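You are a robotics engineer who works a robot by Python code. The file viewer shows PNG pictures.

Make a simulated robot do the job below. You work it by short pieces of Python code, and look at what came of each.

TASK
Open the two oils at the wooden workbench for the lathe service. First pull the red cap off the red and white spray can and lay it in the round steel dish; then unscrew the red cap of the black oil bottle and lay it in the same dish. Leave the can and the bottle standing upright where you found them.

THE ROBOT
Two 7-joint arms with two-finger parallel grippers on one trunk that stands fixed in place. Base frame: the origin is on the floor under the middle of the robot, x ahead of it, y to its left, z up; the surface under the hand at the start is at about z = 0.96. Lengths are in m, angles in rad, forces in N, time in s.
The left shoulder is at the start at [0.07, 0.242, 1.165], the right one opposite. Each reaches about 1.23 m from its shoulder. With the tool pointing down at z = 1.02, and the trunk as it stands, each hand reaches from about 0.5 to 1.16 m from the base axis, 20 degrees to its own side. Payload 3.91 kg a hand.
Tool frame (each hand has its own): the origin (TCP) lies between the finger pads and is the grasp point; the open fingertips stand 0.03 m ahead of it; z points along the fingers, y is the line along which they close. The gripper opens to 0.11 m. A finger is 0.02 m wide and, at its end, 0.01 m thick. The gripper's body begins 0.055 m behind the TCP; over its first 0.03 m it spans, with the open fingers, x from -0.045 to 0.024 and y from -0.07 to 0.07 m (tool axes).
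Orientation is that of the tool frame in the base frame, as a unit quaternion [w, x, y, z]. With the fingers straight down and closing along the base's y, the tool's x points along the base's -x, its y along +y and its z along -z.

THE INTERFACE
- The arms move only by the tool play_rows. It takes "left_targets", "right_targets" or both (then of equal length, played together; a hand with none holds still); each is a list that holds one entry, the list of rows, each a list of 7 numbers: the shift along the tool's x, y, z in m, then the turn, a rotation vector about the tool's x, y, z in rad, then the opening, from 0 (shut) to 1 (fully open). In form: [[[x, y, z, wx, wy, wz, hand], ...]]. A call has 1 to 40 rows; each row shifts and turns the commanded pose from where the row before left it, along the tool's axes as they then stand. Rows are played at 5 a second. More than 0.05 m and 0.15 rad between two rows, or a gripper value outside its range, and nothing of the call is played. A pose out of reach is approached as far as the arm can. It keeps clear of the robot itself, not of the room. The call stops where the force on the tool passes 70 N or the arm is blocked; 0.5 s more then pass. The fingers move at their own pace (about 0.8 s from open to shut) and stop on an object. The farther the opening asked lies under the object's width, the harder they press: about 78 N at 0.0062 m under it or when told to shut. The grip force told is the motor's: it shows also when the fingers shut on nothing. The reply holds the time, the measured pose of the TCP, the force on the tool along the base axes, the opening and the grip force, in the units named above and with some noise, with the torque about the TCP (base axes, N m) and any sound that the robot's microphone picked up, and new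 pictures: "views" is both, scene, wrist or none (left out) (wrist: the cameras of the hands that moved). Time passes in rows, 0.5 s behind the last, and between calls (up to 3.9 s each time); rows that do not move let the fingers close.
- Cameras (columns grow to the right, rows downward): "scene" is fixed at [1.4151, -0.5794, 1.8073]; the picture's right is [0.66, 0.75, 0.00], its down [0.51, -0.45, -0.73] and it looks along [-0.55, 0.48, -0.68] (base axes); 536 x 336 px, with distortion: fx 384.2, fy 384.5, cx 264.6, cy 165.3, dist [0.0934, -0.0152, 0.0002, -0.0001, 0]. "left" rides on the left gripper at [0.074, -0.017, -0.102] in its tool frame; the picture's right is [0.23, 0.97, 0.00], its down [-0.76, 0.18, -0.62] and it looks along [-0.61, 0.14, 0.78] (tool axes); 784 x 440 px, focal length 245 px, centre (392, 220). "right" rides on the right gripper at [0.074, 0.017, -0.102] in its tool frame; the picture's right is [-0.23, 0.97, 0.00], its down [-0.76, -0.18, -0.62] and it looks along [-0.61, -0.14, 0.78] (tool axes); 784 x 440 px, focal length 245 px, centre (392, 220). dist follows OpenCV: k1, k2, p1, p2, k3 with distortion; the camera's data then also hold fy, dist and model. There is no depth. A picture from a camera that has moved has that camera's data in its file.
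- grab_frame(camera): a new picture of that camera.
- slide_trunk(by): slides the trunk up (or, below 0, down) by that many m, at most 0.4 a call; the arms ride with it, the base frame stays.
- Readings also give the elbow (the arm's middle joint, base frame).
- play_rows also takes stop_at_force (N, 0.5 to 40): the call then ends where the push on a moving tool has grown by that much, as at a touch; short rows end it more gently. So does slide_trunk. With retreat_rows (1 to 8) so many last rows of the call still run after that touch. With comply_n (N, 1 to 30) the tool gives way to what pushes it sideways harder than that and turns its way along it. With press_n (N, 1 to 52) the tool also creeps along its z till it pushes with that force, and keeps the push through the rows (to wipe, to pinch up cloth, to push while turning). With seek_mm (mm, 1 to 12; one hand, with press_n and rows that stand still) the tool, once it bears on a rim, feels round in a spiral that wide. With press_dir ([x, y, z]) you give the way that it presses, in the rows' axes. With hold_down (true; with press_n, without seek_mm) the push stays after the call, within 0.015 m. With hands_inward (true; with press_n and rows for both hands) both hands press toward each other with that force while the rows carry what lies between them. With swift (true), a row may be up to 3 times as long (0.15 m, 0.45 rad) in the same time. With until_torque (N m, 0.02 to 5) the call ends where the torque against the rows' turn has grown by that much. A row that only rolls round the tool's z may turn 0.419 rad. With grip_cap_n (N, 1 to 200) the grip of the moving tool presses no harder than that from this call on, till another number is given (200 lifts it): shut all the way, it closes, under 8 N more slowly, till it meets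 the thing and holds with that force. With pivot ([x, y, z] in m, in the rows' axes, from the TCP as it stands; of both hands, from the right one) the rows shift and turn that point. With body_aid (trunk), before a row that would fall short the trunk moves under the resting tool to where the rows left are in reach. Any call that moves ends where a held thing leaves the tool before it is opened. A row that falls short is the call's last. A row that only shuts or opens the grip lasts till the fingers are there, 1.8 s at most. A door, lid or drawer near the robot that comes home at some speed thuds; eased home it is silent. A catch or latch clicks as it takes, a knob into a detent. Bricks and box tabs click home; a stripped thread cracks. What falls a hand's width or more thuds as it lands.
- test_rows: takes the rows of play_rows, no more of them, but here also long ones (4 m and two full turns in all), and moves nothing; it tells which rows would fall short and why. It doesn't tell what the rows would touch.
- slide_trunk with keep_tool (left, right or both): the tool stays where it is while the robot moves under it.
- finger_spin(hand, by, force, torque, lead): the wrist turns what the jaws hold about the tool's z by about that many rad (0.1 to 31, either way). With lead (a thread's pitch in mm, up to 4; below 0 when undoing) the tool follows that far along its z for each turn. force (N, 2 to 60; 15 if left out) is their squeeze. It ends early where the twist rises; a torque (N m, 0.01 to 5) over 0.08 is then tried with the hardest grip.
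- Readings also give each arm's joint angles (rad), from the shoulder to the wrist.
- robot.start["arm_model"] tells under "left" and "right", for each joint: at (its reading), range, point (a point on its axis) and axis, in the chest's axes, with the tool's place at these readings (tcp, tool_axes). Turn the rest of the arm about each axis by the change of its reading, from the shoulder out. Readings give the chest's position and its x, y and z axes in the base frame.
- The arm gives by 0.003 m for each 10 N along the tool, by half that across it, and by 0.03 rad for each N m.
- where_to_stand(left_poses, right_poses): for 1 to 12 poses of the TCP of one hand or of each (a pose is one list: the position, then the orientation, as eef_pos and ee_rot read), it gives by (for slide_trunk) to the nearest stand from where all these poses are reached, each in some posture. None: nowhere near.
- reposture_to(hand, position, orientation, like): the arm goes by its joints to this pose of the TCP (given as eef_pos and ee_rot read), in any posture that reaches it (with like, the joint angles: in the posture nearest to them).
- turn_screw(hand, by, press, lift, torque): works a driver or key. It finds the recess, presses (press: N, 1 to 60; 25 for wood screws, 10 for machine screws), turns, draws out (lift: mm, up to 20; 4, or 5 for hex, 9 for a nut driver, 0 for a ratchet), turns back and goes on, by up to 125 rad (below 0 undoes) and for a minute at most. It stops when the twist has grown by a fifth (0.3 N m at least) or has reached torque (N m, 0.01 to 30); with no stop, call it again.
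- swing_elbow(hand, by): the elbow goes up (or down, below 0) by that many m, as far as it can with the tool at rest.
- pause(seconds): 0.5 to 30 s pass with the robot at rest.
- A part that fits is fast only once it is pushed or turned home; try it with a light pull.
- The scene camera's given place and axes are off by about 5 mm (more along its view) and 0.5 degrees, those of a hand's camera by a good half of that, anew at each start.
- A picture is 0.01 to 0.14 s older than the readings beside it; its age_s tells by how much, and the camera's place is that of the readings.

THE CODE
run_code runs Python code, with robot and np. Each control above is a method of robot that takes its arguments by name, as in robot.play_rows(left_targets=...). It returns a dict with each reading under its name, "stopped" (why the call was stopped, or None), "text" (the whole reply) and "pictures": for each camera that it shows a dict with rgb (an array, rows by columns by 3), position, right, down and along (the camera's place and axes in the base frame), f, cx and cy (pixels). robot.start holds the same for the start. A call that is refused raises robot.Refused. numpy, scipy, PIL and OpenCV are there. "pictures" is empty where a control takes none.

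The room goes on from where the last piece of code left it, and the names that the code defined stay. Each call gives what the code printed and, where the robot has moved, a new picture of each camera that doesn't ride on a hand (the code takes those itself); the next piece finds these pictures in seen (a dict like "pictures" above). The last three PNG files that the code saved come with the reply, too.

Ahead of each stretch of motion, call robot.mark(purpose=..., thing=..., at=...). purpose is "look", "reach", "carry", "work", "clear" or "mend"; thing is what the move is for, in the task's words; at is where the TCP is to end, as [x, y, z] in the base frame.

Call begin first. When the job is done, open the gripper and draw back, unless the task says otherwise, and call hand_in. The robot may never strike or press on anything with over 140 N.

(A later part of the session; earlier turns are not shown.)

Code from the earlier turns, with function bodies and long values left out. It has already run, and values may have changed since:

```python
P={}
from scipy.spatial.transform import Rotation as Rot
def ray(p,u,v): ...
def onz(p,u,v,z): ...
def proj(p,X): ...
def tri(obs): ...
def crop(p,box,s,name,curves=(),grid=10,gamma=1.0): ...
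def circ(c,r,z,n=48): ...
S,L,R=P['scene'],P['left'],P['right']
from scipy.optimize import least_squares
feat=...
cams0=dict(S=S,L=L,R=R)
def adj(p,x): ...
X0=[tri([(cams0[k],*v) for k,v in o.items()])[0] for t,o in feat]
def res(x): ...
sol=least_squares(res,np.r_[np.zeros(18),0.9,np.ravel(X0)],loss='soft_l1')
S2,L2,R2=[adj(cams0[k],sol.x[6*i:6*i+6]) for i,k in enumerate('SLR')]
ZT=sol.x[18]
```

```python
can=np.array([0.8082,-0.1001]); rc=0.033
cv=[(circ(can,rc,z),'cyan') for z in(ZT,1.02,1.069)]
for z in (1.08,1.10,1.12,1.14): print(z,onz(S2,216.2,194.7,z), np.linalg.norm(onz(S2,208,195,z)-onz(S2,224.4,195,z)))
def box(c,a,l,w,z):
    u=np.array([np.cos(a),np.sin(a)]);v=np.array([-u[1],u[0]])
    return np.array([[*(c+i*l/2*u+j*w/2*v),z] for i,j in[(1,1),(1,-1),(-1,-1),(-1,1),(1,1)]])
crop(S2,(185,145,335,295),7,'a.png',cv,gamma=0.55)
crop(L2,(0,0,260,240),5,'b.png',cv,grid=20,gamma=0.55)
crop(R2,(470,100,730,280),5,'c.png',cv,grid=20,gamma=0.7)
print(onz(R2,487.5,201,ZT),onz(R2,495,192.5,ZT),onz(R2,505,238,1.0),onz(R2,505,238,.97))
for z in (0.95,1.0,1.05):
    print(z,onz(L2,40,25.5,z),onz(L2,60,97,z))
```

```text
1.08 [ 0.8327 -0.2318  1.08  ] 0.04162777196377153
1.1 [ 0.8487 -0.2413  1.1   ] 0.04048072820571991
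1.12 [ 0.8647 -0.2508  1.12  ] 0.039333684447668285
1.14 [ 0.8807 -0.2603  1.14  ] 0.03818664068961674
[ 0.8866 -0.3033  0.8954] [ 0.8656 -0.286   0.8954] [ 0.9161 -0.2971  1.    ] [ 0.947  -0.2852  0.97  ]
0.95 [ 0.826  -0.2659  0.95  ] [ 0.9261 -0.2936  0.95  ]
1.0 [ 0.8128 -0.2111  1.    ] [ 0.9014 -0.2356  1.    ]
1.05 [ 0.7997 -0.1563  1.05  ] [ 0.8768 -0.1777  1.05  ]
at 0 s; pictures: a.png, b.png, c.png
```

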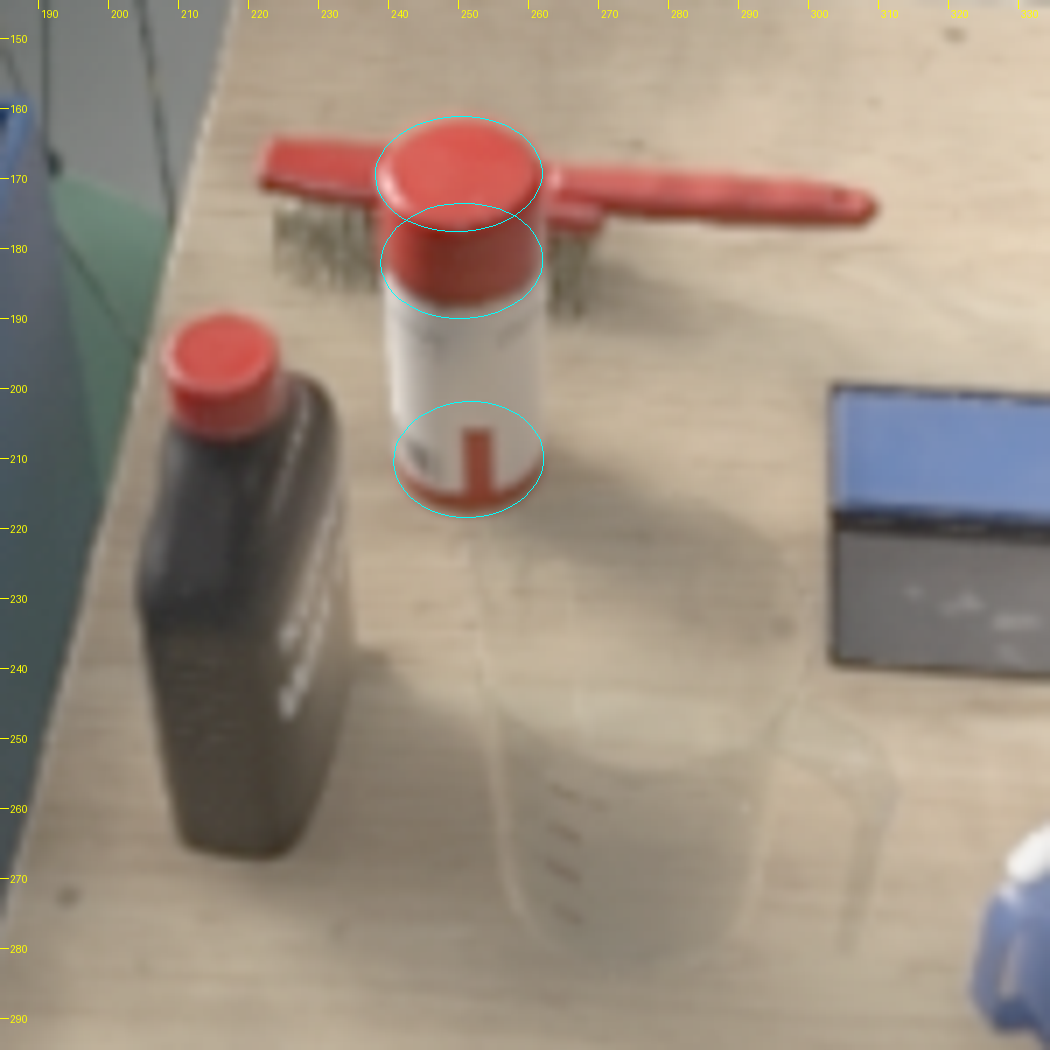

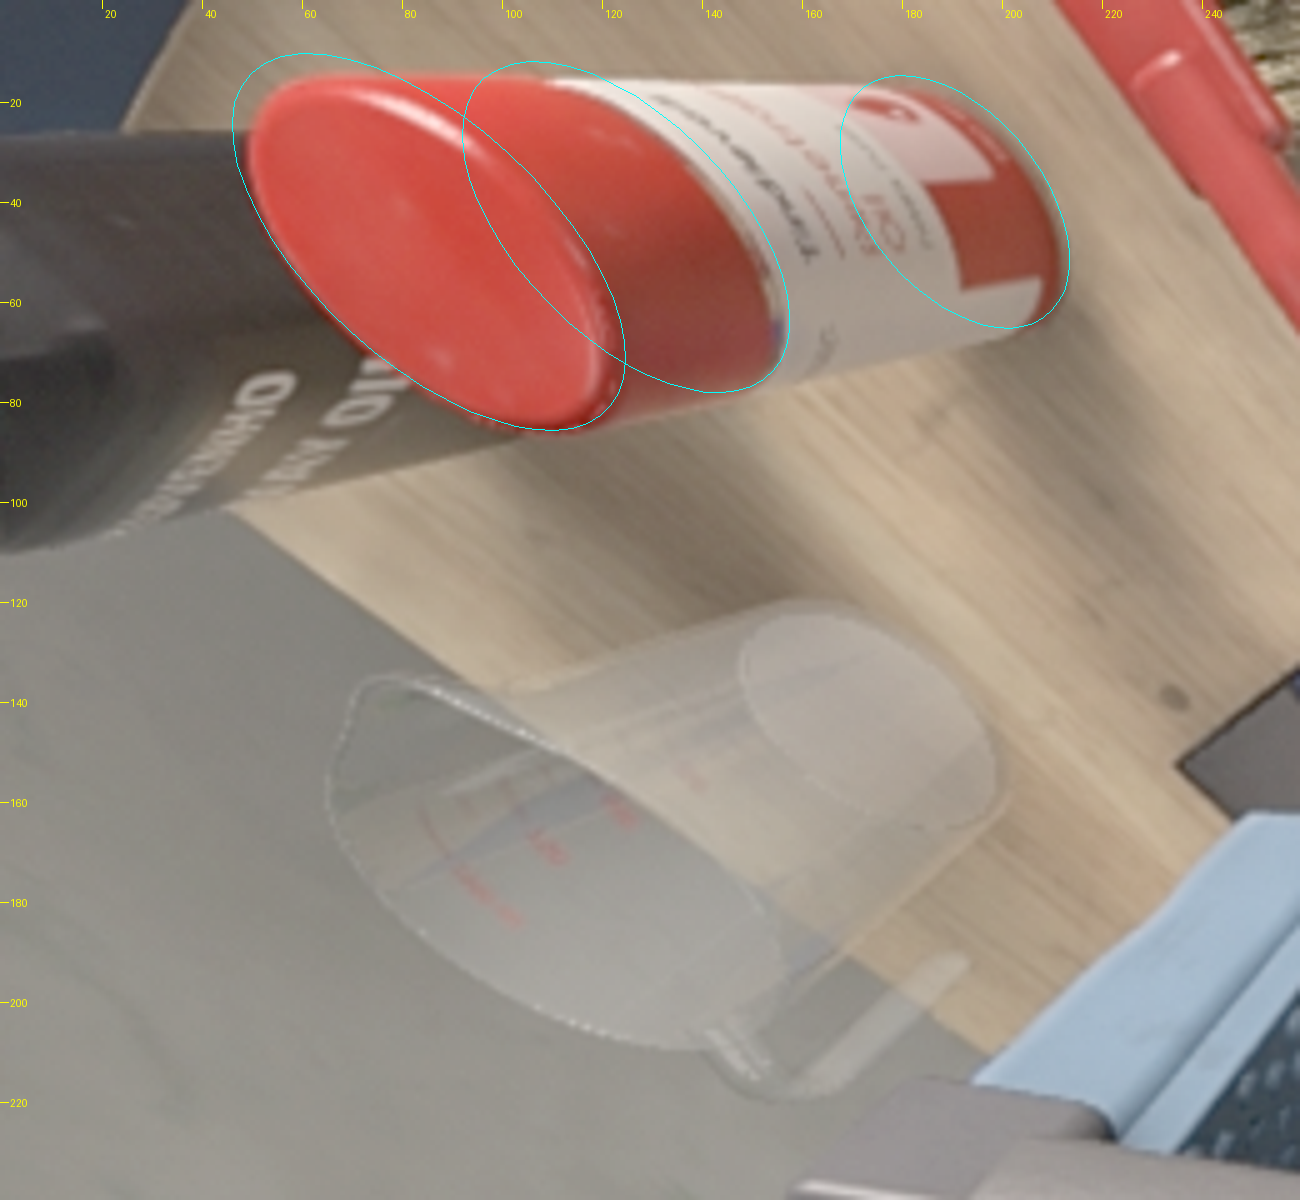

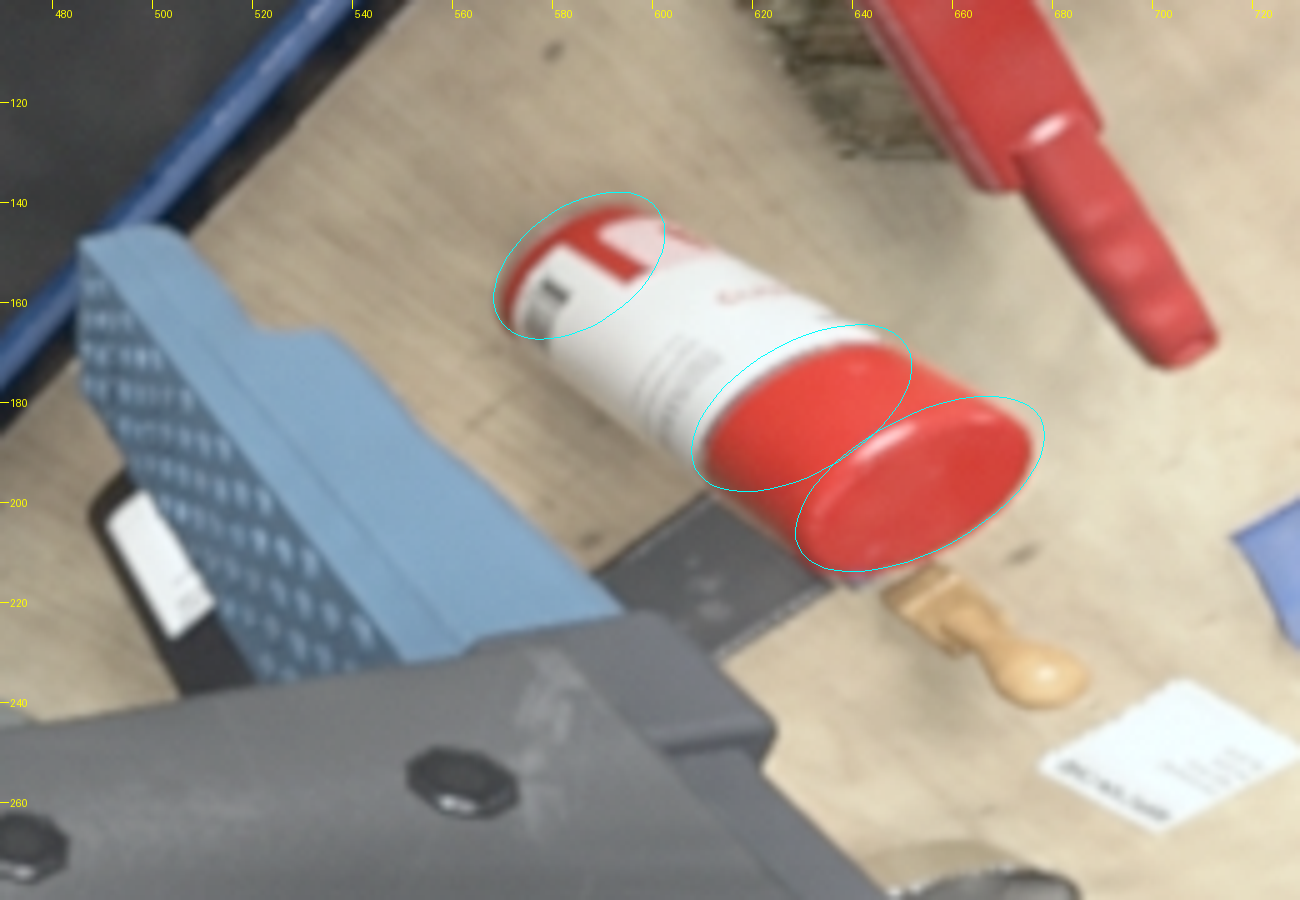

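```python
rimS=[(280+x/5-.5,130+y/5-.5) for x,y in [(746,600),(760,552),(800,525),(850,516),(920,529),(980,560),(1030,605),(1062,650),(1068,690),(1055,735),(1020,760),(965,770),(900,757),(835,722),(780,675),(755,635)]]
rimR=[(560+x/5-.5,100+y/5-.5) for x,y in [(450,890),(500,877),(560,868),(610,873),(632,900),(615,938),(570,972),(500,1003),(440,1017)]]
def rr(x):
    return [np.linalg.norm(onz(S2,u,v,x[2])[:2]-x[:2])-x[3] for u,v in rimS]+[np.linalg.norm(onz(R2,u,v,x[2])[:2]-x[:2])-x[3] for u,v in rimR]
s=least_squares(rr,[1.3,.18,.93,.085]); print('dish rim',s.x,np.abs(s.fun).max())
dish=s.x[:2]; DZ=s.x[2]; DR=s.x[3]
for x,y in[(850,566),(900,575),(980,626),(1017,700),(770,595),(884,667)]:
    q=onz(S2,280+x/5-.5,130+y/5-.5,ZT+.002); print(q,np.linalg.norm(q[:2]-dish))
# jug
print('jug base',onz(L2,173,144,ZT+.003),onz(L2,147.5,132,ZT+.003),onz(L2,198.5,155,ZT+.003))
print('jug spout',tri([(L2,75,135.5),(S2,251.5,221)]), 'handle',tri([(L2,142,207),(S2,298,245)]))
print('brush tip',tri([(L2,303,113),(S2,309.5,174),(R2,709,170)]))
print('brush head',tri([(S2,222.5,167),(R2,640,70)]))
def Rtool(az,pitch,up=True):
    # az: heading of the fingers, pitch: down angle. up: tool x (camera side) up
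    z=np.array([np.cos(az)*np.cos(pitch),np.sin(az)*np.cos(pitch),-np.sin(pitch)])
    x=np.array([np.cos(az)*np.sin(pitch),np.sin(az)*np.sin(pitch),np.cos(pitch)])*(1 if up else -1)
    return np.stack([x,np.cross(z,x),z],1)
def q_of(M):
    q=Rot.from_matrix(M).as_quat(); return [float(q[3]),float(q[0]),float(q[1]),float(q[2])]
def M_of(q): return Rot.from_quat([q[1],q[2],q[3],q[0]]).as_matrix()
D=np.radians
for up in (True,False):
  for pitch in (0,15,30,45):
    for x in (1.22,1.25,1.27,1.29):
        r=robot.where_to_stand(left_poses=[[x,0.18,0.95]+q_of(Rtool(D(-3),D(pitch),up))])
        print(up,pitch,x,r['text'].replace('\n',' ')[:150])
```

```text
dish rim [1.3083 0.1879 0.9364 0.0753] 0.002827036357698459
[1.2626 0.2418 0.8974] 0.0706860075915218
[1.283  0.2569 0.8974] 0.07344347955016789
[1.3267 0.258  0.8974] 0.07240135195394434
[1.3605 0.2288 0.8974] 0.06630443476057611
[1.2448 0.1912 0.8974] 0.06356502846286266
[1.3073 0.1955 0.8974] 0.007614646301281182
jug base [ 1.0016 -0.181   0.8984] [ 0.9862 -0.2225  0.8984] [ 1.0157 -0.1363  0.8984]
jug spout (array([ 0.9338, -0.1985,  1.041 ]), [0.0013, 0.0013]) handle (array([ 1.0579, -0.1595,  1.0361]), [0.0004, 0.0004])
brush tip (array([0.8592, 0.0952, 0.9622]), [0.0016, 0.0004, 0.0013])
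brush head (array([ 0.6466, -0.0868,  0.9516]), [0.002, 0.002])
True 0 1.22 by: -0.1
True 0 1.25 by: None
True 0 1.27 by: None
True 0 1.29 by: None
True 15 1.22 by: -0.1
True 15 1.25 by: None
True 15 1.27 by: None
True 15 1.29 by: None
True 30 1.22 by: -0.1
True 30 1.25 by: None
True 30 1.27 by: None
True 30 1.29 by: None
True 45 1.22 by: None
True 45 1.25 by: None
True 45 1.27 by: None
True 45 1.29 by: None
False 0 1.22 by: -0.1
False 0 1.25 by: None
False 0 1.27 by: None
False 0 1.29 by: None
False 15 1.22 by: -0.1
False 15 1.25 by: None
False 15 1.27 by: None
False 15 1.29 by: None
False 30 1.22 by: -0.1
False 30 1.25 by: None
False 30 1.27 by: None
False 30 1.29 by: None
False 45 1.22 by: None
False 45 1.25 by: None
False 45 1.27 by: None
False 45 1.29 by: None
at 0 s; pictures: scene
```

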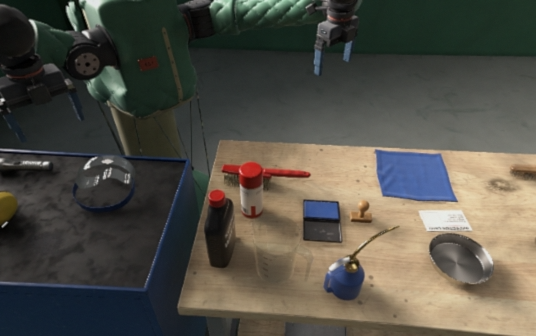

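```python
AM=robot.start['arm_model']
st=robot.start
def chest(r): return np.array(r['chest position']),np.array(r['chest axes']).T
def fk(hand,q,ch=None,allp=False):
    m=AM[hand]; c,A=ch if ch is not None else chest(st)
    Rm=np.eye(3); t=np.zeros(3); pts=[]
    for i in range(7):
        p=np.array(m['point'][i]); a=np.array(m['axis'][i]); a=a/np.linalg.norm(a)
        pts.append(c+A@(Rm@p+t))
        Ri=Rot.from_rotvec(a*(q[i]-m['at'][i])).as_matrix()
        t=Rm@(p-Ri@p)+t; Rm=Rm@Ri
    tcp=c+A@(Rm@np.array(m['tcp'])+t); T=A@Rm@np.array(m['tool_axes']).T
    return (tcp,T,np.array(pts)) if allp else (tcp,T)
for h in('left','right'):
    t,T,pts=fk(h,st[h+'_joint angles'],allp=True); print(t,st[h+'_eef_pos'],q_of(T)); print(pts)
def rel(p0,M0,p1,M1,g):
    return [*(M0.T@(np.array(p1)-p0)),*Rot.from_matrix(M0.T@M1).as_rotvec(),g]
pL=np.array(st['left_eef_pos']);ML=M_of(st['left_ee_rot'])
pR=np.array(st['right_eef_pos']);MR=M_of(st['right_ee_rot'])
for pitch in (0,20,35,50):
    for x in (1.22,1.24,1.26,1.28,1.30):
        row=[float(v) for v in rel(pL,ML,[x,0.19,1.165-0.19*np.sin(D(pitch))],Rtool(D(-3),D(pitch),False),1)]
        r=robot.test_rows(left_targets=[[row]])
        print(pitch,x,r['text'].replace('\n',' ')[:400])
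```

```text
[0.7744 0.2317 1.2909] [0.784, 0.2299, 1.2845] [0.004323037850542009, -0.0012469293356348948, 0.9999898735222643, 9.676724978655859e-05]
[[0.0701 0.1558 1.1652]
 [0.0701 0.2425 1.1652]
 [0.1887 0.3507 1.1886]
 [0.4861 0.577  1.2593]
 [0.597  0.4824 1.3344]
 [0.7727 0.2316 1.4808]
 [0.7733 0.2317 1.4259]]
[ 0.5716 -0.469   1.2999] [0.581, -0.4708, 1.2937] [0.003280565939312429, -0.0002355490072756519, 0.9999942912987492, -0.0007744505765689847]
[[ 0.0701 -0.1559  1.1652]
 [ 0.0702 -0.2425  1.1652]
 [ 0.0742 -0.3772  1.2556]
 [ 0.1191 -0.685   1.4746]
 [ 0.2735 -0.6334  1.4946]
 [ 0.5703 -0.4688  1.4899]
 [ 0.5707 -0.4689  1.4349]]
0 1.22 left hand would fall short: row 1 (row 1: joint 5 at its end (1 is at the shoulder); short by 0.034 m and 0.122 rad; another posture of the arm reaches the last pose; with body_aid the robot looks for a place from which the rows are in reach)
0 1.24 left hand would fall short: row 1 (row 1: joint 5 at its end (1 is at the shoulder); short by 0.031 m and 0.105 rad; another posture of the arm reaches the last pose; with body_aid the robot looks for a place from which the rows are in reach)
0 1.26 left hand would fall short: row 1 (row 1: joint 5 at its end (1 is at the shoulder); short by 0.031 m and 0.105 rad; another posture of the arm reaches the last pose; with body_aid the robot looks for a place from which the rows are in reach)
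0 1.28 left hand would fall short: row 1 (row 1: joint 5 at its end (1 is at the shoulder); short by 0.028 m and 0.087 rad; another posture of the arm reaches the last pose; with body_aid the robot looks for a place from which the rows are in reach)
0 1.3 left hand would fall short: row 1 (row 1: joint 5 at its end (1 is at the shoulder); short by 0.018 m and 0.052 rad; another posture of the arm reaches the last pose; with body_aid the robot looks for a place from which the rows are in reach)
20 1.22 every row is in reach
20 1.24 every row is in reach
20 1.26 every row is in reach
20 1.28 every row is in reach
20 1.3 left hand would fall short: row 1 (row 1: the arm is stretched; short by 0.011 m and 0.017 rad; no clear posture reaches the last pose from here; with body_aid the robot looks for a place from which the rows are in reach)
35 1.22 every row is in reach
35 1.24 every row is in reach
35 1.26 every row is in reach
35 1.28 left hand would fall short: row 1 (row 1: joint 7 at its end (1 is at the shoulder); short by 0.016 m and 0.035 rad; no clear posture reaches the last pose from here; with body_aid the robot looks for a place from which the rows are in reach)
35 1.3 left hand would fall short: row 1 (row 1: joint 7 at its end (1 is at the shoulder); short by 0.044 m and 0.07 rad; no clear posture reaches the last pose from here; with body_aid the robot looks for a place from which the rows are in reach)
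50 1.22 every row is in reach
50 1.24 left hand would fall short: row 1 (row 1: joint 7 at its end (1 is at the shoulder); short by 0.008 m and 0.017 rad; no clear posture reaches the last pose from here; with body_aid the robot looks for a place from which the rows are in reach)
50 1.26 left hand would fall short: row 1 (row 1: joint 7 at its end (1 is at the shoulder); short by 0.037 m and 0.052 rad; no clear posture reaches the last pose from here; with body_aid the robot looks for a place from which the rows are in reach)
50 1.28 left hand would fall short: row 1 (row 1: joint 7 at its end (1 is at the shoulder); short by 0.066 m and 0.07 rad; no clear posture reaches the last pose from here; with body_aid the robot looks for a place from which the rows are in reach)
50 1.3 left hand would fall short: row 1 (row 1: joint 7 at its end (1 is at the shoulder); short by 0.094 m and 0.105 rad; no clear posture reaches the last pose from here; with body_aid the robot looks for a place from which the rows are in reach)
at 0 s; pictures: scene
```

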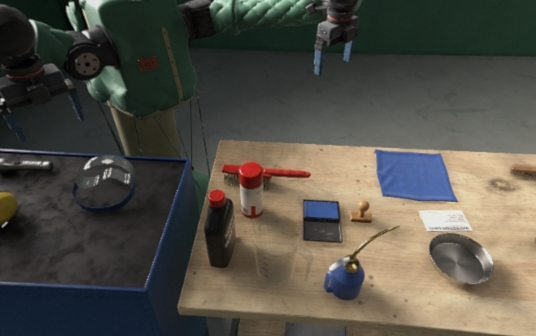

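```python
def tool_pts(p,M,pts): return p+np.array(pts)@M.T
def grip_curves(p,M,gap=0.11,cy=-0.017):
    cv=[]
    for s in(1,-1):
        cv.append((tool_pts(p,M,[[.01,s*gap/2,-.055],[.01,s*gap/2,.03],[-.01,s*gap/2,.03],[-.01,s*gap/2,-.055]]),'red'))
    for z in(-.055,-.085):
        cv.append((tool_pts(p,M,[[.024,.07,z],[.024,-.07,z],[-.045,-.07,z],[-.045,.07,z],[.024,.07,z]]),'cyan'))
    cv.append((tool_pts(p,M,[[.074,cy,-.102]]),'yellow'));cv.append((tool_pts(p,M,[[0,0,-.19]]),'yellow'))
    return cv
crop(S2,(290,0,380,90),10,'a.png',grip_curves(pL,ML),gamma=.55)
crop(S2,(0,0,150,230),6,'b.png',grip_curves(pR,MR,cy=.017),gamma=.55)
crop(R2,(330,0,640,130),4,'c.png',gamma=.7,grid=20)
print('band',onz(S2,100,211,.96),onz(S2,73,194,.96),onz(S2,134,192,.96))
for z in(.96,.98): print(onz(R2,435,92,z),onz(R2,367,25,z),onz(R2,487,45,z))
for z in(1.0,1.03,1.06,1.09): print(z,onz(S2,108,155,z),onz(R2,508,5,z))
```

```text
band [ 0.5718 -0.4545  0.96  ] [ 0.4591 -0.4843  0.96  ] [ 0.5674 -0.3503  0.96  ]
[ 0.602  -0.4059  0.96  ] [ 0.4959 -0.4879  0.96  ] [ 0.5579 -0.3246  0.96  ]
[ 0.5977 -0.4081  0.98  ] [ 0.4964 -0.4863  0.98  ] [ 0.5556 -0.3305  0.98  ]
1.0 [ 0.412  -0.3462  1.    ] [ 0.5182 -0.3116  1.    ]
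1.03 [ 0.4492 -0.3547  1.03  ] [ 0.5173 -0.3224  1.03  ]
1.06 [ 0.4865 -0.3633  1.06  ] [ 0.5165 -0.3332  1.06  ]
1.09 [ 0.5238 -0.3719  1.09  ] [ 0.5156 -0.344   1.09  ]
at 0 s; pictures: a.png, b.png, c.png
```

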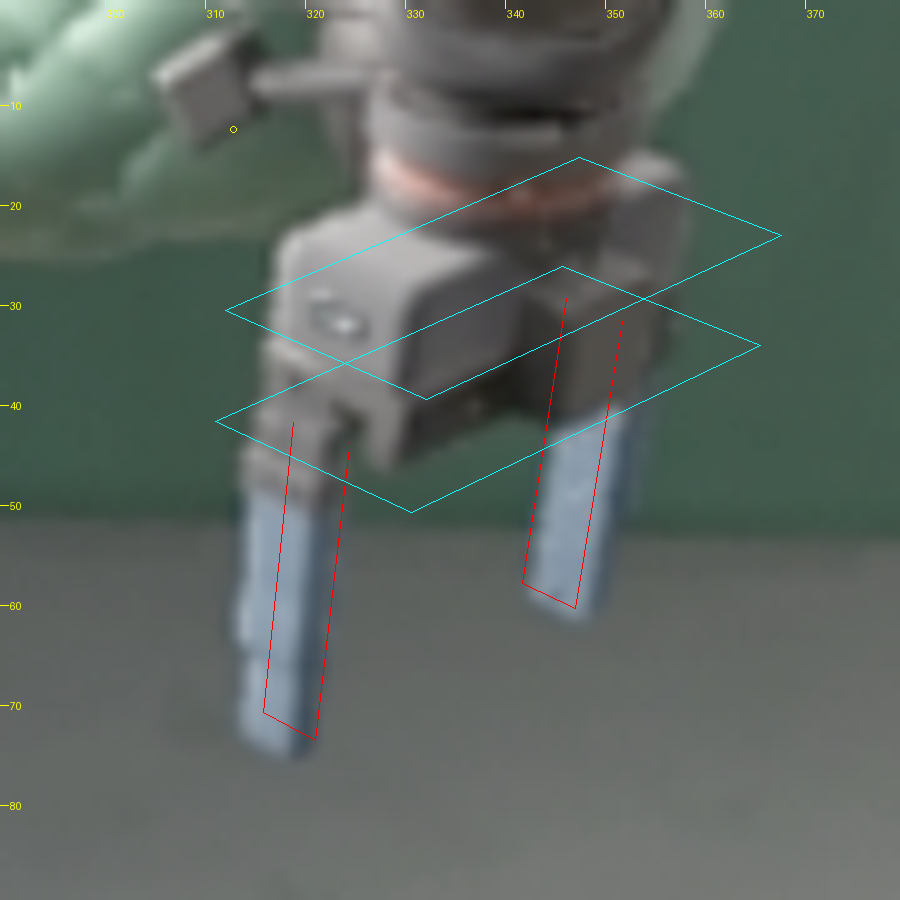

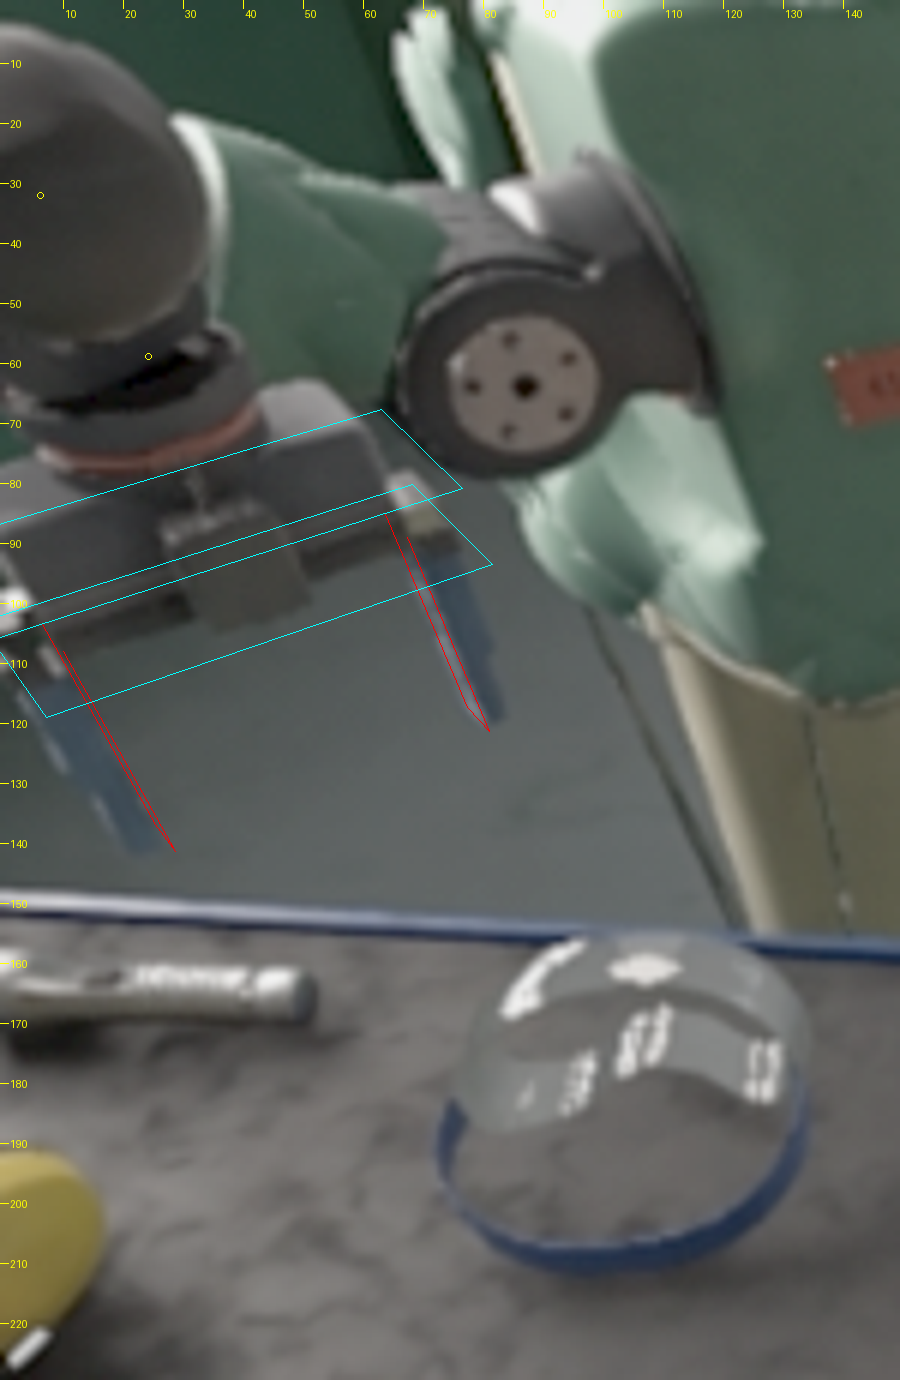

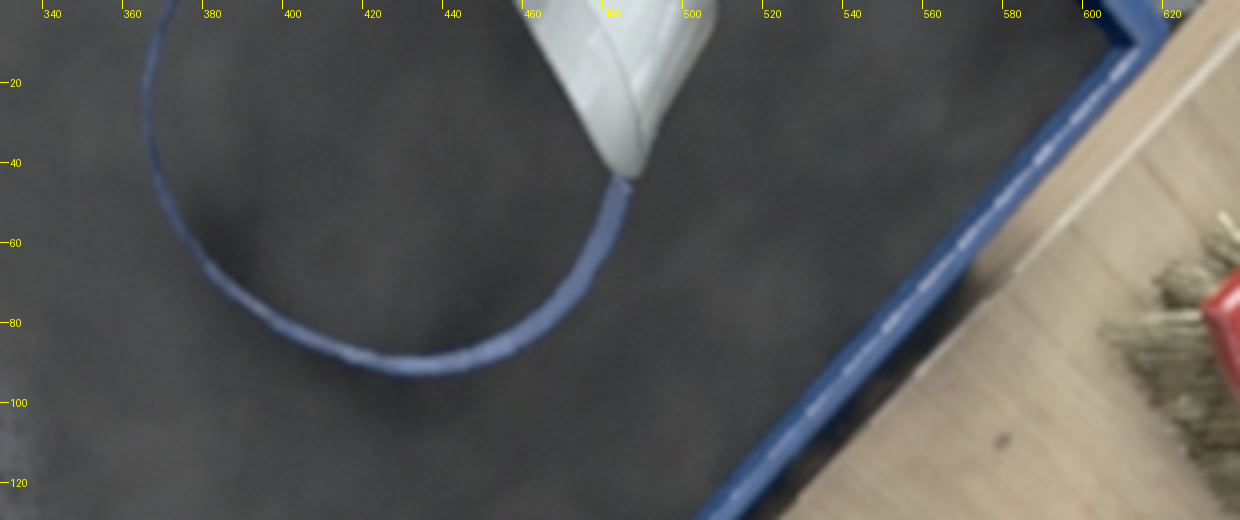

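```python
from scipy.interpolate import PchipInterpolator
can=np.array([0.8093,-0.1000]); rc=0.031
def rrect(c,a,l,w,r,z):
    u=np.array([np.cos(a),np.sin(a)]);v=np.array([-u[1],u[0]]);out=[]
    for k,(i,j) in enumerate([(1,1),(-1,1),(-1,-1),(1,-1)]):
        for t in np.linspace(0,np.pi/2,7)+k*np.pi/2:
            out.append([*(c+(i*(l/2-r)+r*np.cos(t))*u+(j*(w/2-r)+r*np.sin(t))*v),z])
    return np.array(out+out[:1])
bot=np.array([0.864,-0.250]); ba=D(131); bl,bw=0.112,0.054
cv=[(rrect(bot,ba,bl,bw,.014,z),'cyan') for z in(ZT,1.045)]+[(circ(bot,.0195,z),'yellow') for z in(1.119,1.095)]
crop(S2,(185,175,285,275),10,'a.png',cv,gamma=0.5)
crop(L2,(0,0,200,130),6,'b.png',cv,grid=20,gamma=0.5)
crop(R2,(470,160,600,280),8,'c.png',cv,grid=20,gamma=0.7)
# clearance model
def boxpts(x0,x1,y0,y1,z0,z1,s=0.006):
    g=[np.linspace(a,b,max(2,int(np.ceil(abs(b-a)/s))+1)) for a,b in((x0,x1),(y0,y1),(z0,z1))]
    G=np.stack(np.meshgrid(*g,indexing='ij'),-1); m=np.ones(G.shape[:3],bool); m[1:-1,1:-1,1:-1]=False
    return G[m]
def sph(c,r,n=300):
    i=np.arange(n)+.5;ph=np.arccos(1-2*i/n);th=np.pi*(1+5**.5)*i
    return np.array(c)+r*np.stack([np.cos(th)*np.sin(ph),np.sin(th)*np.sin(ph),np.cos(ph)],1)
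def hand_parts(hand,gap):
    cy=-.02 if hand=='left' else .02; h=gap/2
    return dict(fing=np.vstack([boxpts(-.01,.01,s*h,s*(h+.01),0,.03,.004) for s in(1,-1)]+[boxpts(-.011,.011,s*h,s*(h+.015),-.055,0.005,.004) for s in(1,-1)]),
      body=np.vstack([boxpts(-.026,.024,-.07,.07,-.10,-.055),boxpts(-.045,-.024,-.022,.022,-.095,-.055),boxpts(-.036,.036,-.036,.036,-.15,-.1)]),
      cam=boxpts(.06,.102,cy-.02,cy+.02,-.135,-.095), wrist=sph([0,0,-.19],.06))
def sd_cyl(X,c,r,z0,z1):
    a=np.linalg.norm(X[:,:2]-c,axis=1)-r;b=np.maximum(z0-X[:,2],X[:,2]-z1)
    return np.hypot(np.maximum(a,0),np.maximum(b,0))+np.minimum(np.maximum(a,b),0)
def sd_box(X,c,a,l,w,z0,z1):
    u=np.array([np.cos(a),np.sin(a)]);v=np.array([-u[1],u[0]]);d=X[:,:2]-c
    q=np.stack([abs(d@u)-l/2,abs(d@v)-w/2,np.maximum(z0-X[:,2],X[:,2]-z1)],1)
    return np.linalg.norm(np.maximum(q,0),axis=1)+np.minimum(q.max(1),0)
def sd_seg(X,a,b,r):
    a,b=np.array(a),np.array(b);t=np.clip((X-a)@(b-a)/((b-a)@(b-a)),0,1);return np.linalg.norm(X-a-t[:,None]*(b-a),axis=1)-r
def sd_dish(X):
    Q=np.stack([np.linalg.norm(X[:,:2]-dish,axis=1),X[:,2]],1); return sd_seg(Q,[DR-.009,ZT],[DR,DZ],0.001)
OBS=dict(table=lambda X:X[:,2]-ZT, can=lambda X:sd_cyl(X,can,rc,ZT,1.07),
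 bottle=lambda X:np.minimum(sd_box(X,bot,ba,bl,bw,ZT,1.075),sd_cyl(X,bot,.02,ZT,1.12)),
 jug=lambda X:np.minimum(sd_cyl(X,np.array([1.001,-.18]),.06,ZT,1.042),sd_seg(X,[.934,-.1985,1.036],[.95,-.194,1.01],.008)),
 brush=lambda X:sd_box(X,np.array([.753,.004]),D(40.6),.29,.04,ZT,.968),
 cart=lambda X:sd_box(X,np.array([.716,-.316])+.4*np.array([-.712,-.702]),D(44.6),.8,.45,0,.968),
 goggles=lambda X:sd_cyl(X,np.array([.51,-.395]),.10,.96,1.05), muffs=lambda X:sd_cyl(X,np.array([.54,-.72]),.12,.96,1.07),
 oiler=lambda X:np.minimum(sd_cyl(X,np.array([1.16,-.078]),.055,ZT,1.03),sd_seg(X,[1.16,-.078,1.02],[1.24,-.02,1.12],.02)),
 stamp=lambda X:sd_cyl(X,np.array([1.045,.1235]),.02,ZT,.972), dish=sd_dish)
def clear(hand,poses,skip=(),lim=0.03):
    best={}
    for i,(p,M,g) in enumerate(poses):
        for pn,pts in hand_parts(hand,g*.11).items():
            X=tool_pts(p,M,pts)
            for on,f in OBS.items():
                if on in skip: continue
                d=f(X).min()
                if d<best.get((pn,on),(lim,))[0]: best[(pn,on)]=(round(float(d),4),i)
    return best
from scipy.spatial import cKDTree
def hh(a,b):
    A=tool_pts(a[0],a[1],np.vstack(list(hand_parts('left',a[2]*.11).values())));B=tool_pts(b[0],b[1],np.vstack(list(hand_parts('right',b[2]*.11).values())))
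    return cKDTree(A).query(B)[0].min()
def path(wps,n=None,vmax=0.04,wmax=0.135):
    # smooth path through (p,M,g) waypoints, eased at both ends
    ps=np.array([w[0] for w in wps]);qs=[Rot.from_matrix(w[1]).as_quat() for w in wps]
    for i in range(1,len(qs)):
        if qs[i]@qs[i-1]<0: qs[i]=-qs[i]
    d=[max(np.linalg.norm(b[0]-a[0])/vmax,Rot.from_matrix(a[1].T@b[1]).magnitude()/wmax,.3) for a,b in zip(wps,wps[1:])]
    s=np.r_[0,np.cumsum(d)];F=PchipInterpolator(s,np.c_[ps,qs,[w[2] for w in wps]])
    ss=np.linspace(0,s[-1],600);Y=F(ss);r=Rot.from_quat(Y[:,3:7])
    c=np.r_[0,np.cumsum(np.maximum(np.linalg.norm(np.diff(Y[:,:3],axis=0),axis=1)/vmax,(r[:-1].inv()*r[1:]).magnitude()/wmax)+1e-9)]
    if n is None: n=int(np.ceil(c[-1]))+2
    v=np.minimum(1,np.minimum(np.arange(n)+1,np.arange(n)[::-1]+1)/3.);u=np.cumsum(v)/v.sum()
    Y=F(np.interp(u*c[-1],c,ss))
    return [(y[:3],Rot.from_quat(y[3:7]).as_matrix(),float(np.clip(y[7],0,1))) for y in Y]
def rows(start,poses):
    out=[];p,M=start[:2]
    for p1,M1,g in poses:
        out.append([float(v) for v in rel(p,M,p1,M1,g)]);p,M=p1,M1
    return out
def simik(hand,q,poses,ch):
    q=np.array(q,float);rg=np.array(AM[hand]['range']);out=[]
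    off=np.array([.0094,-.0018,-.0063])
    for p,M,g in poses:
        for it in range(12):
            t,T=fk(hand,q,ch);e=np.r_[p-off-t,.3*Rot.from_matrix(M@T.T).as_rotvec()]
            if np.linalg.norm(e)<3e-4:break
            J=np.zeros((6,7))
            for j in range(7):
                q2=q.copy();q2[j]+=1e-4;t2,T2=fk(hand,q2,ch);J[:,j]=np.r_[t2-t,.3*Rot.from_matrix(T2@T.T).as_rotvec()]/1e-4
            q=np.clip(q+J.T@np.linalg.solve(J@J.T+4e-4*np.eye(6),e),rg[:,0],rg[:,1])
        out.append((q.copy(),fk(hand,q,ch,True)[2][3],float(np.linalg.norm(e))))
    return out
dz=np.array([0,0,-.1]);ch1=(chest(st)[0]+dz,chest(st)[1])
MRc=Rtool(D(37),D(25),False); pRc=np.r_[can,0.967]-0.013*MRc[:,2]
MLc=Rtool(D(-20),D(55),True); pLc=np.r_[can,1.051]-0.014*MLc[:,2]
wR=[(pR+dz,MR,1),(pRc-0.07*MRc[:,2]+[0,0,.07],MRc,1),(pRc-0.04*MRc[:,2]+[0,0,.01],MRc,.95),(pRc,MRc,.9)]
wL=[(pL+dz,ML,1),(pLc-0.09*MLc[:,2],MLc,.85),(pLc,MLc,.8)]
a=path(wR);b=path(wL)
print(len(a),len(b),clear('right',a),clear('left',b),hh(b[-1],a[-1]))
for h,pp in(('right',a),('left',b)):
    for o in simik(h,st[h+'_joint angles'],pp,ch1)[::-4][::-1]: print(h,o)
```

```text
17 26 {('fing', 'bottle'): (0.028, 12), ('fing', 'can'): (0.0185, 16), ('cam', 'cart'): (0.0115, 14), ('fing', 'brush'): (0.0285, 15), ('body', 'bottle'): (0.0268, 16), ('body', 'can'): (0.0116, 16), ('body', 'brush'): (0.0221, 16), ('cam', 'table'): (0.0248, 16)} {('fing', 'can'): (0.0128, 24)} 0.0023219051637793095
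right (array([-0.0521,  2.1614,  0.3382,  1.9794,  2.2059, -1.521 ,  0.5048]), array([ 0.1214, -0.6848,  1.3744]), 0.00018240661966910954)
right (array([-0.1412,  2.1347,  0.4865,  2.1093,  2.0717, -1.0927,  0.5102]), array([ 0.1455, -0.6903,  1.3614]), 1.6626726653064604e-05)
right (array([-0.3167,  2.2073,  0.5437,  2.2217,  1.6595, -0.4979,  0.6952]), array([ 0.2054, -0.666 ,  1.3755]), 2.1884272782856344e-05)
right (array([-0.8267,  2.2378,  0.8658,  2.1922,  0.7043, -0.4237,  1.3457]), array([ 0.3491, -0.6498,  1.2892]), 1.1627893030438861e-05)
right (array([-1.1082,  2.3023,  0.9942,  2.0984,  0.4653, -0.4698,  1.4588]), array([ 0.4233, -0.6241,  1.2187]), 0.00020609343481095245)
left (array([ 1.761 ,  0.7197, -1.2354,  1.6247, -1.36  ,  1.988 , -2.0307]), array([0.4897, 0.5727, 1.1585]), 2.8354492480052015e-06)
left (array([ 1.7471,  0.7087, -1.2179,  1.6663, -1.2972,  1.8351, -1.4516]), array([0.4943, 0.5681, 1.1539]), 5.7859571877348654e-06)
left (array([ 1.7441,  0.7131, -1.2207,  1.7374, -1.3231,  1.6574, -0.8869]), array([0.4932, 0.57  , 1.1522]), 5.874996289761027e-06)
left (array([ 1.7591,  0.7045, -1.2494,  1.8197, -1.4332,  1.508 , -0.2922]), array([0.495 , 0.566 , 1.1582]), 6.772496261823136e-06)
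left (array([ 1.7915,  0.6504, -1.3027,  1.884 , -1.6051,  1.4435,  0.3524]), array([0.5089, 0.5415, 1.1738]), 6.806924978907357e-06)
left (array([ 1.8151,  0.485 , -1.379 ,  1.8813, -1.7978,  1.4877,  1.0338]), array([0.549 , 0.4625, 1.1919]), 1.1808916930723657e-05)
left (array([ 1.728 ,  0.4076, -1.4577,  1.7961, -1.9215,  1.4042,  1.068 ]), array([0.5742, 0.4231, 1.1494]), 0.00015126080987374696)
at 0 s; pictures: a.png, b.png, c.png
```

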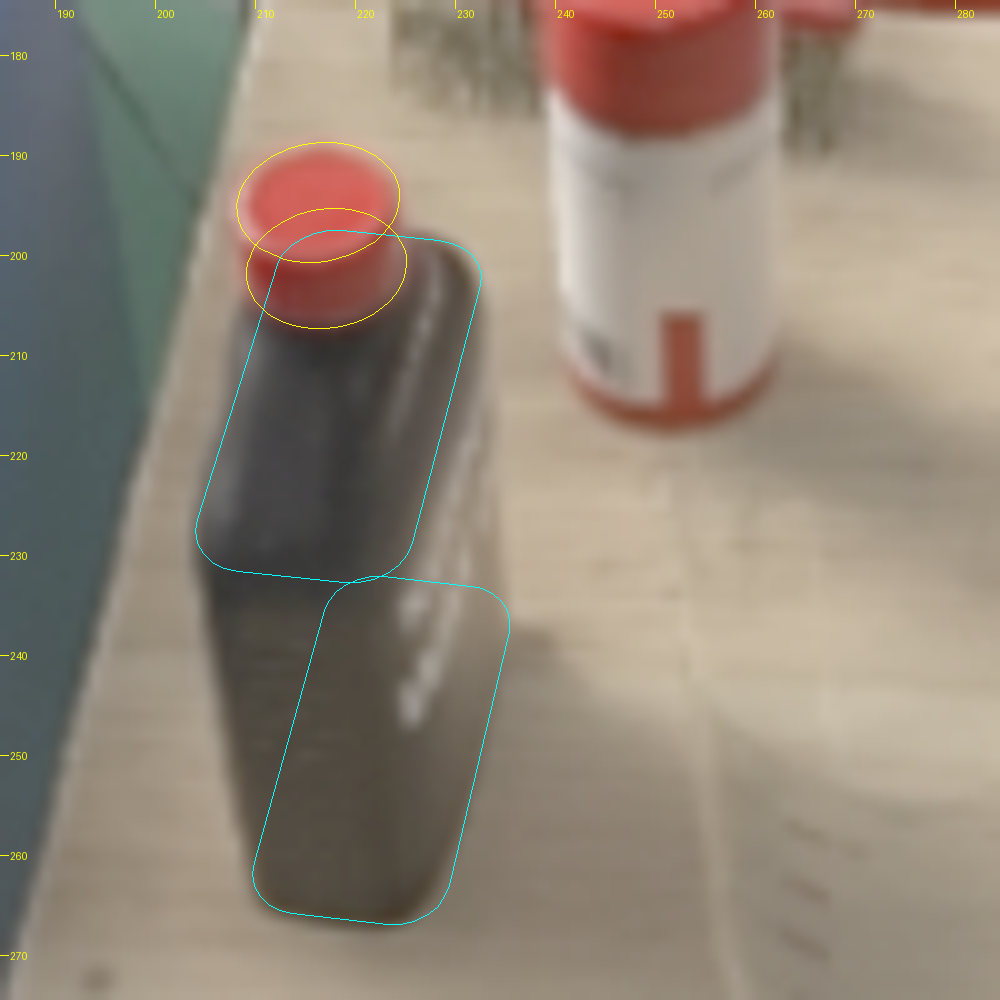

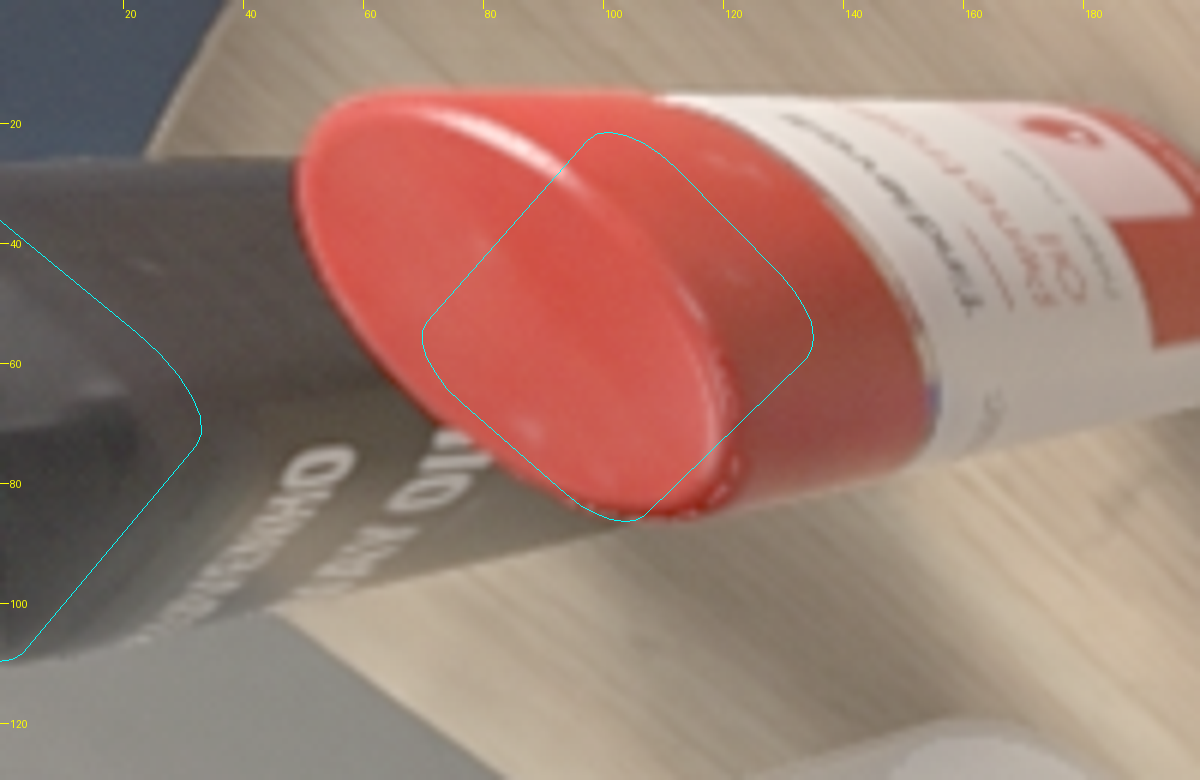

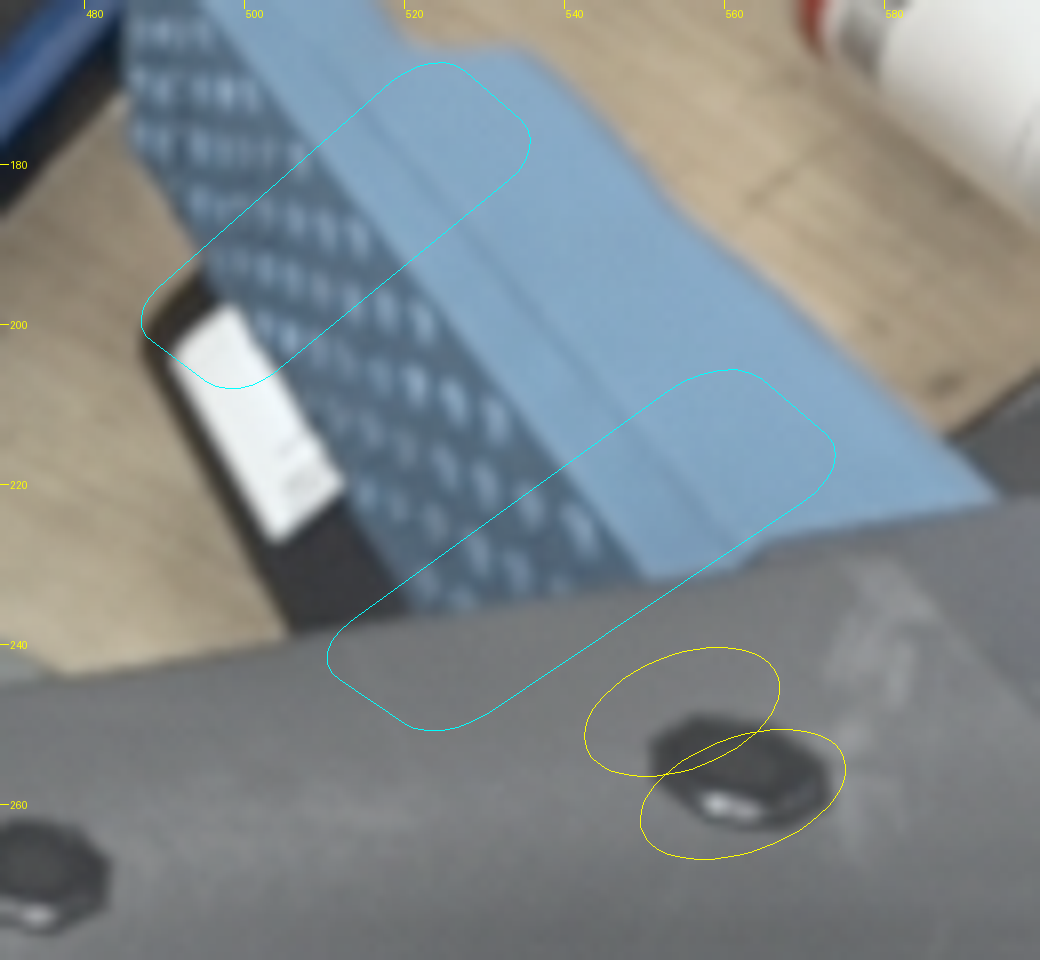

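```python
bl,bw=0.11,0.052
for azL in(-20,-10,0,10):
  for pr,zr in((25,.967),(22,.966),(20,.968)):
    MRc=Rtool(D(39),D(pr),False); pRc=np.r_[can,zr]-0.015*MRc[:,2]
    MLc=Rtool(D(azL),D(55),True); pLc=np.r_[can,1.052]-0.014*MLc[:,2]
    print(azL,pr,round(hh((pLc,MLc,.75),(pRc,MRc,.56)),4), clear('right',[(pRc,MRc,.85)]) if azL==0 else '')
def test(hand,start,wps,shift=np.zeros(3)):
    r=rows(start,[(p+shift,M,g) for p,M,g in wps]); return robot.test_rows(**{hand+'_targets':[r]})['text']
MRc=Rtool(D(39),D(22),False); pRc=np.r_[can,.966]-0.015*MRc[:,2]
ub=np.array([np.cos(ba),np.sin(ba),0])
for pb in(15,25,35):
    MRb=Rtool(ba,D(pb),False); pRb=np.r_[bot,1.0]-0.035*ub
    w=[(pRc-0.07*MRc[:,2]+[0,0,.07],MRc,1),(pRc,MRc,.9),(pRc-0.07*MRc[:,2]+[0,0,.07],MRc,1),(np.array([.76,-.30,1.07]),Rtool(D(70),D(25),False),1),(np.array([.87,-.38,1.06]),Rtool(D(110),D(pb),False),1),(pRb-.08*MRb[:,2],MRb,.9),(pRb,MRb,.9)]
    print(pb,test('right',(pR,MR),w,-dz))
    a=path([(pR+dz,MR,1)]+w)
    print(clear('right',a))
    for o in simik('right',st['right_joint angles'],a,ch1)[::-4][::-1][-5:]: print(o)
```

```text
-20 25 0.0025 
-20 22 0.0054 
-20 20 0.0071 
-10 25 0.0087 
-10 22 0.0127 
-10 20 0.0137 
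0 25 0.0154 {('fing', 'can'): (0.0158, 0), ('body', 'can'): (0.0134, 0), ('body', 'bottle'): (0.026, 0), ('body', 'brush'): (0.0245, 0), ('cam', 'table'): (0.0256, 0)}
0 22 0.0196 {('fing', 'can'): (0.0158, 0), ('body', 'can'): (0.017, 0), ('body', 'bottle'): (0.0261, 0), ('body', 'brush'): (0.0236, 0), ('cam', 'table'): (0.0172, 0), ('wrist', 'cart'): (0.0206, 0)}
0 20 0.021 {('fing', 'can'): (0.0158, 0), ('body', 'can'): (0.0194, 0), ('body', 'bottle'): (0.0261, 0), ('body', 'brush'): (0.0236, 0), ('cam', 'table'): (0.0144, 0), ('wrist', 'cart'): (0.0151, 0)}
10 25 0.021 
10 22 0.0257 
10 20 0.027 
15 right hand would fall short: row 6, 7 (row 6: joint 1, 2 at its end (1 is at the shoulder); short by 0.049 m and 0.192 rad; another posture of the arm reaches the last pose; with body_aid the robot looks for a place from which the rows are in reach)
{('fing', 'bottle'): (0.0004, 20), ('fing', 'can'): (0.0161, 16), ('cam', 'cart'): (0.0219, 16), ('body', 'bottle'): (0.0215, 34), ('fing', 'brush'): (0.0299, 15), ('body', 'can'): (0.0179, 15), ('body', 'brush'): (0.0236, 15), ('cam', 'table'): (0.0187, 15), ('wrist', 'cart'): (0.0218, 15), ('cam', 'goggles'): (0.026, 20), ('fing', 'jug'): (0.0223, 33)}
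(array([-0.8423,  2.1927,  0.8801,  2.2031,  0.6302, -0.3813,  1.3628]), array([ 0.3385, -0.6653,  1.2729]), 0.00010032555727259229)
(array([-0.4506,  2.4069,  0.162 ,  1.9436,  0.6861,  0.6395,  1.1609]), array([ 0.2797, -0.6005,  1.4142]), 0.0001896940606367674)
(array([-0.7549,  2.4348,  0.2706,  1.4651,  0.4945,  1.3856,  1.1292]), array([ 0.3825, -0.5861,  1.345 ]), 2.7406825775273534e-05)
(array([-1.1519,  2.5656,  0.602 ,  0.825 ,  0.3295,  2.0071,  1.0891]), array([ 0.5075, -0.5193,  1.2265]), 0.06661820109023879)
(array([-1.1519,  2.5656,  0.69  ,  1.0309,  0.2286,  1.9049,  1.0647]), array([ 0.508 , -0.5171,  1.2288]), 0.05695888298041632)
25 right hand would fall short: row 6, 7 (row 6: joint 1, 2 at its end (1 is at the shoulder); short by 0.035 m and 0.157 rad; another posture of the arm reaches the last pose; with body_aid the robot looks for a place from which the rows are in reach)
{('fing', 'bottle'): (-0.0008, 20), ('fing', 'can'): (0.0162, 16), ('cam', 'cart'): (0.0219, 14), ('body', 'bottle'): (0.0108, 34), ('body', 'can'): (0.0177, 15), ('body', 'brush'): (0.0237, 15), ('cam', 'table'): (0.0185, 15), ('wrist', 'cart'): (0.0217, 15), ('cam', 'goggles'): (0.0248, 21), ('fing', 'jug'): (0.0222, 33), ('body', 'jug'): (0.0279, 34)}
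(array([-0.8508,  2.1978,  0.8881,  2.2027,  0.6233, -0.3875,  1.3704]), array([ 0.3418, -0.6635,  1.2723]), 9.41041150015335e-05)
(array([-0.4516,  2.3943,  0.1754,  1.9541,  0.6891,  0.6114,  1.1661]), array([ 0.2782, -0.6052,  1.4102]), 0.00021517239964817232)
(array([-0.7151,  2.4716,  0.23  ,  1.4773,  0.4341,  1.3377,  1.1325]), array([ 0.3789, -0.5716,  1.3656]), 2.019528676707975e-05)
(array([-1.148 ,  2.5656,  0.6143,  0.8729,  0.1638,  1.9422,  1.0703]), array([ 0.507 , -0.519 ,  1.2285]), 0.04125958832017033)
(array([-1.1519,  2.5656,  0.7457,  1.0632,  0.0483,  1.8122,  1.0798]), array([ 0.5082, -0.5158,  1.2304]), 0.02905932826927416)
35 right hand would fall short: row 6, 7 (row 6: joint 1, 2 at its end (1 is at the shoulder); short by 0.022 m and 0.105 rad; another posture of the arm reaches the last pose; with body_aid the robot looks for a place from which the rows are in reach)
{('fing', 'bottle'): (0.0002, 20), ('fing', 'can'): (0.0161, 16), ('cam', 'cart'): (0.0222, 16), ('body', 'bottle'): (-0.0008, 34), ('fing', 'brush'): (0.03, 15), ('body', 'can'): (0.0175, 15), ('body', 'brush'): (0.0236, 15), ('cam', 'table'): (0.0181, 15), ('wrist', 'cart'): (0.0213, 15), ('cam', 'goggles'): (0.0259, 21), ('fing', 'jug'): (0.0208, 32), ('body', 'jug'): (0.026, 34)}
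(array([-0.8422,  2.1945,  0.8799,  2.2031,  0.6273, -0.382 ,  1.3669]), array([ 0.339 , -0.6647,  1.2734]), 9.910964941275602e-05)
(array([-0.4563,  2.3881,  0.1778,  1.9452,  0.6725,  0.63  ,  1.1762]), array([ 0.2788, -0.6077,  1.4073]), 0.0002034849696788811)
(array([-0.6798,  2.5135,  0.1903,  1.489 ,  0.376 ,  1.2922,  1.1376]), array([ 0.3763, -0.5545,  1.3859]), 1.4612411416901108e-05)
(array([-1.0775,  2.5656,  0.6013,  0.9459,  0.0218,  1.8309,  1.0599]), array([ 0.4943, -0.5193,  1.2585]), 0.03464780981667837)
(array([-1.1519,  2.5656,  0.8069,  1.1106, -0.1366,  1.7203,  1.1139]), array([ 0.5084, -0.5145,  1.2322]), 0.0006970115031368901)
at 0 s; pictures: scene
```

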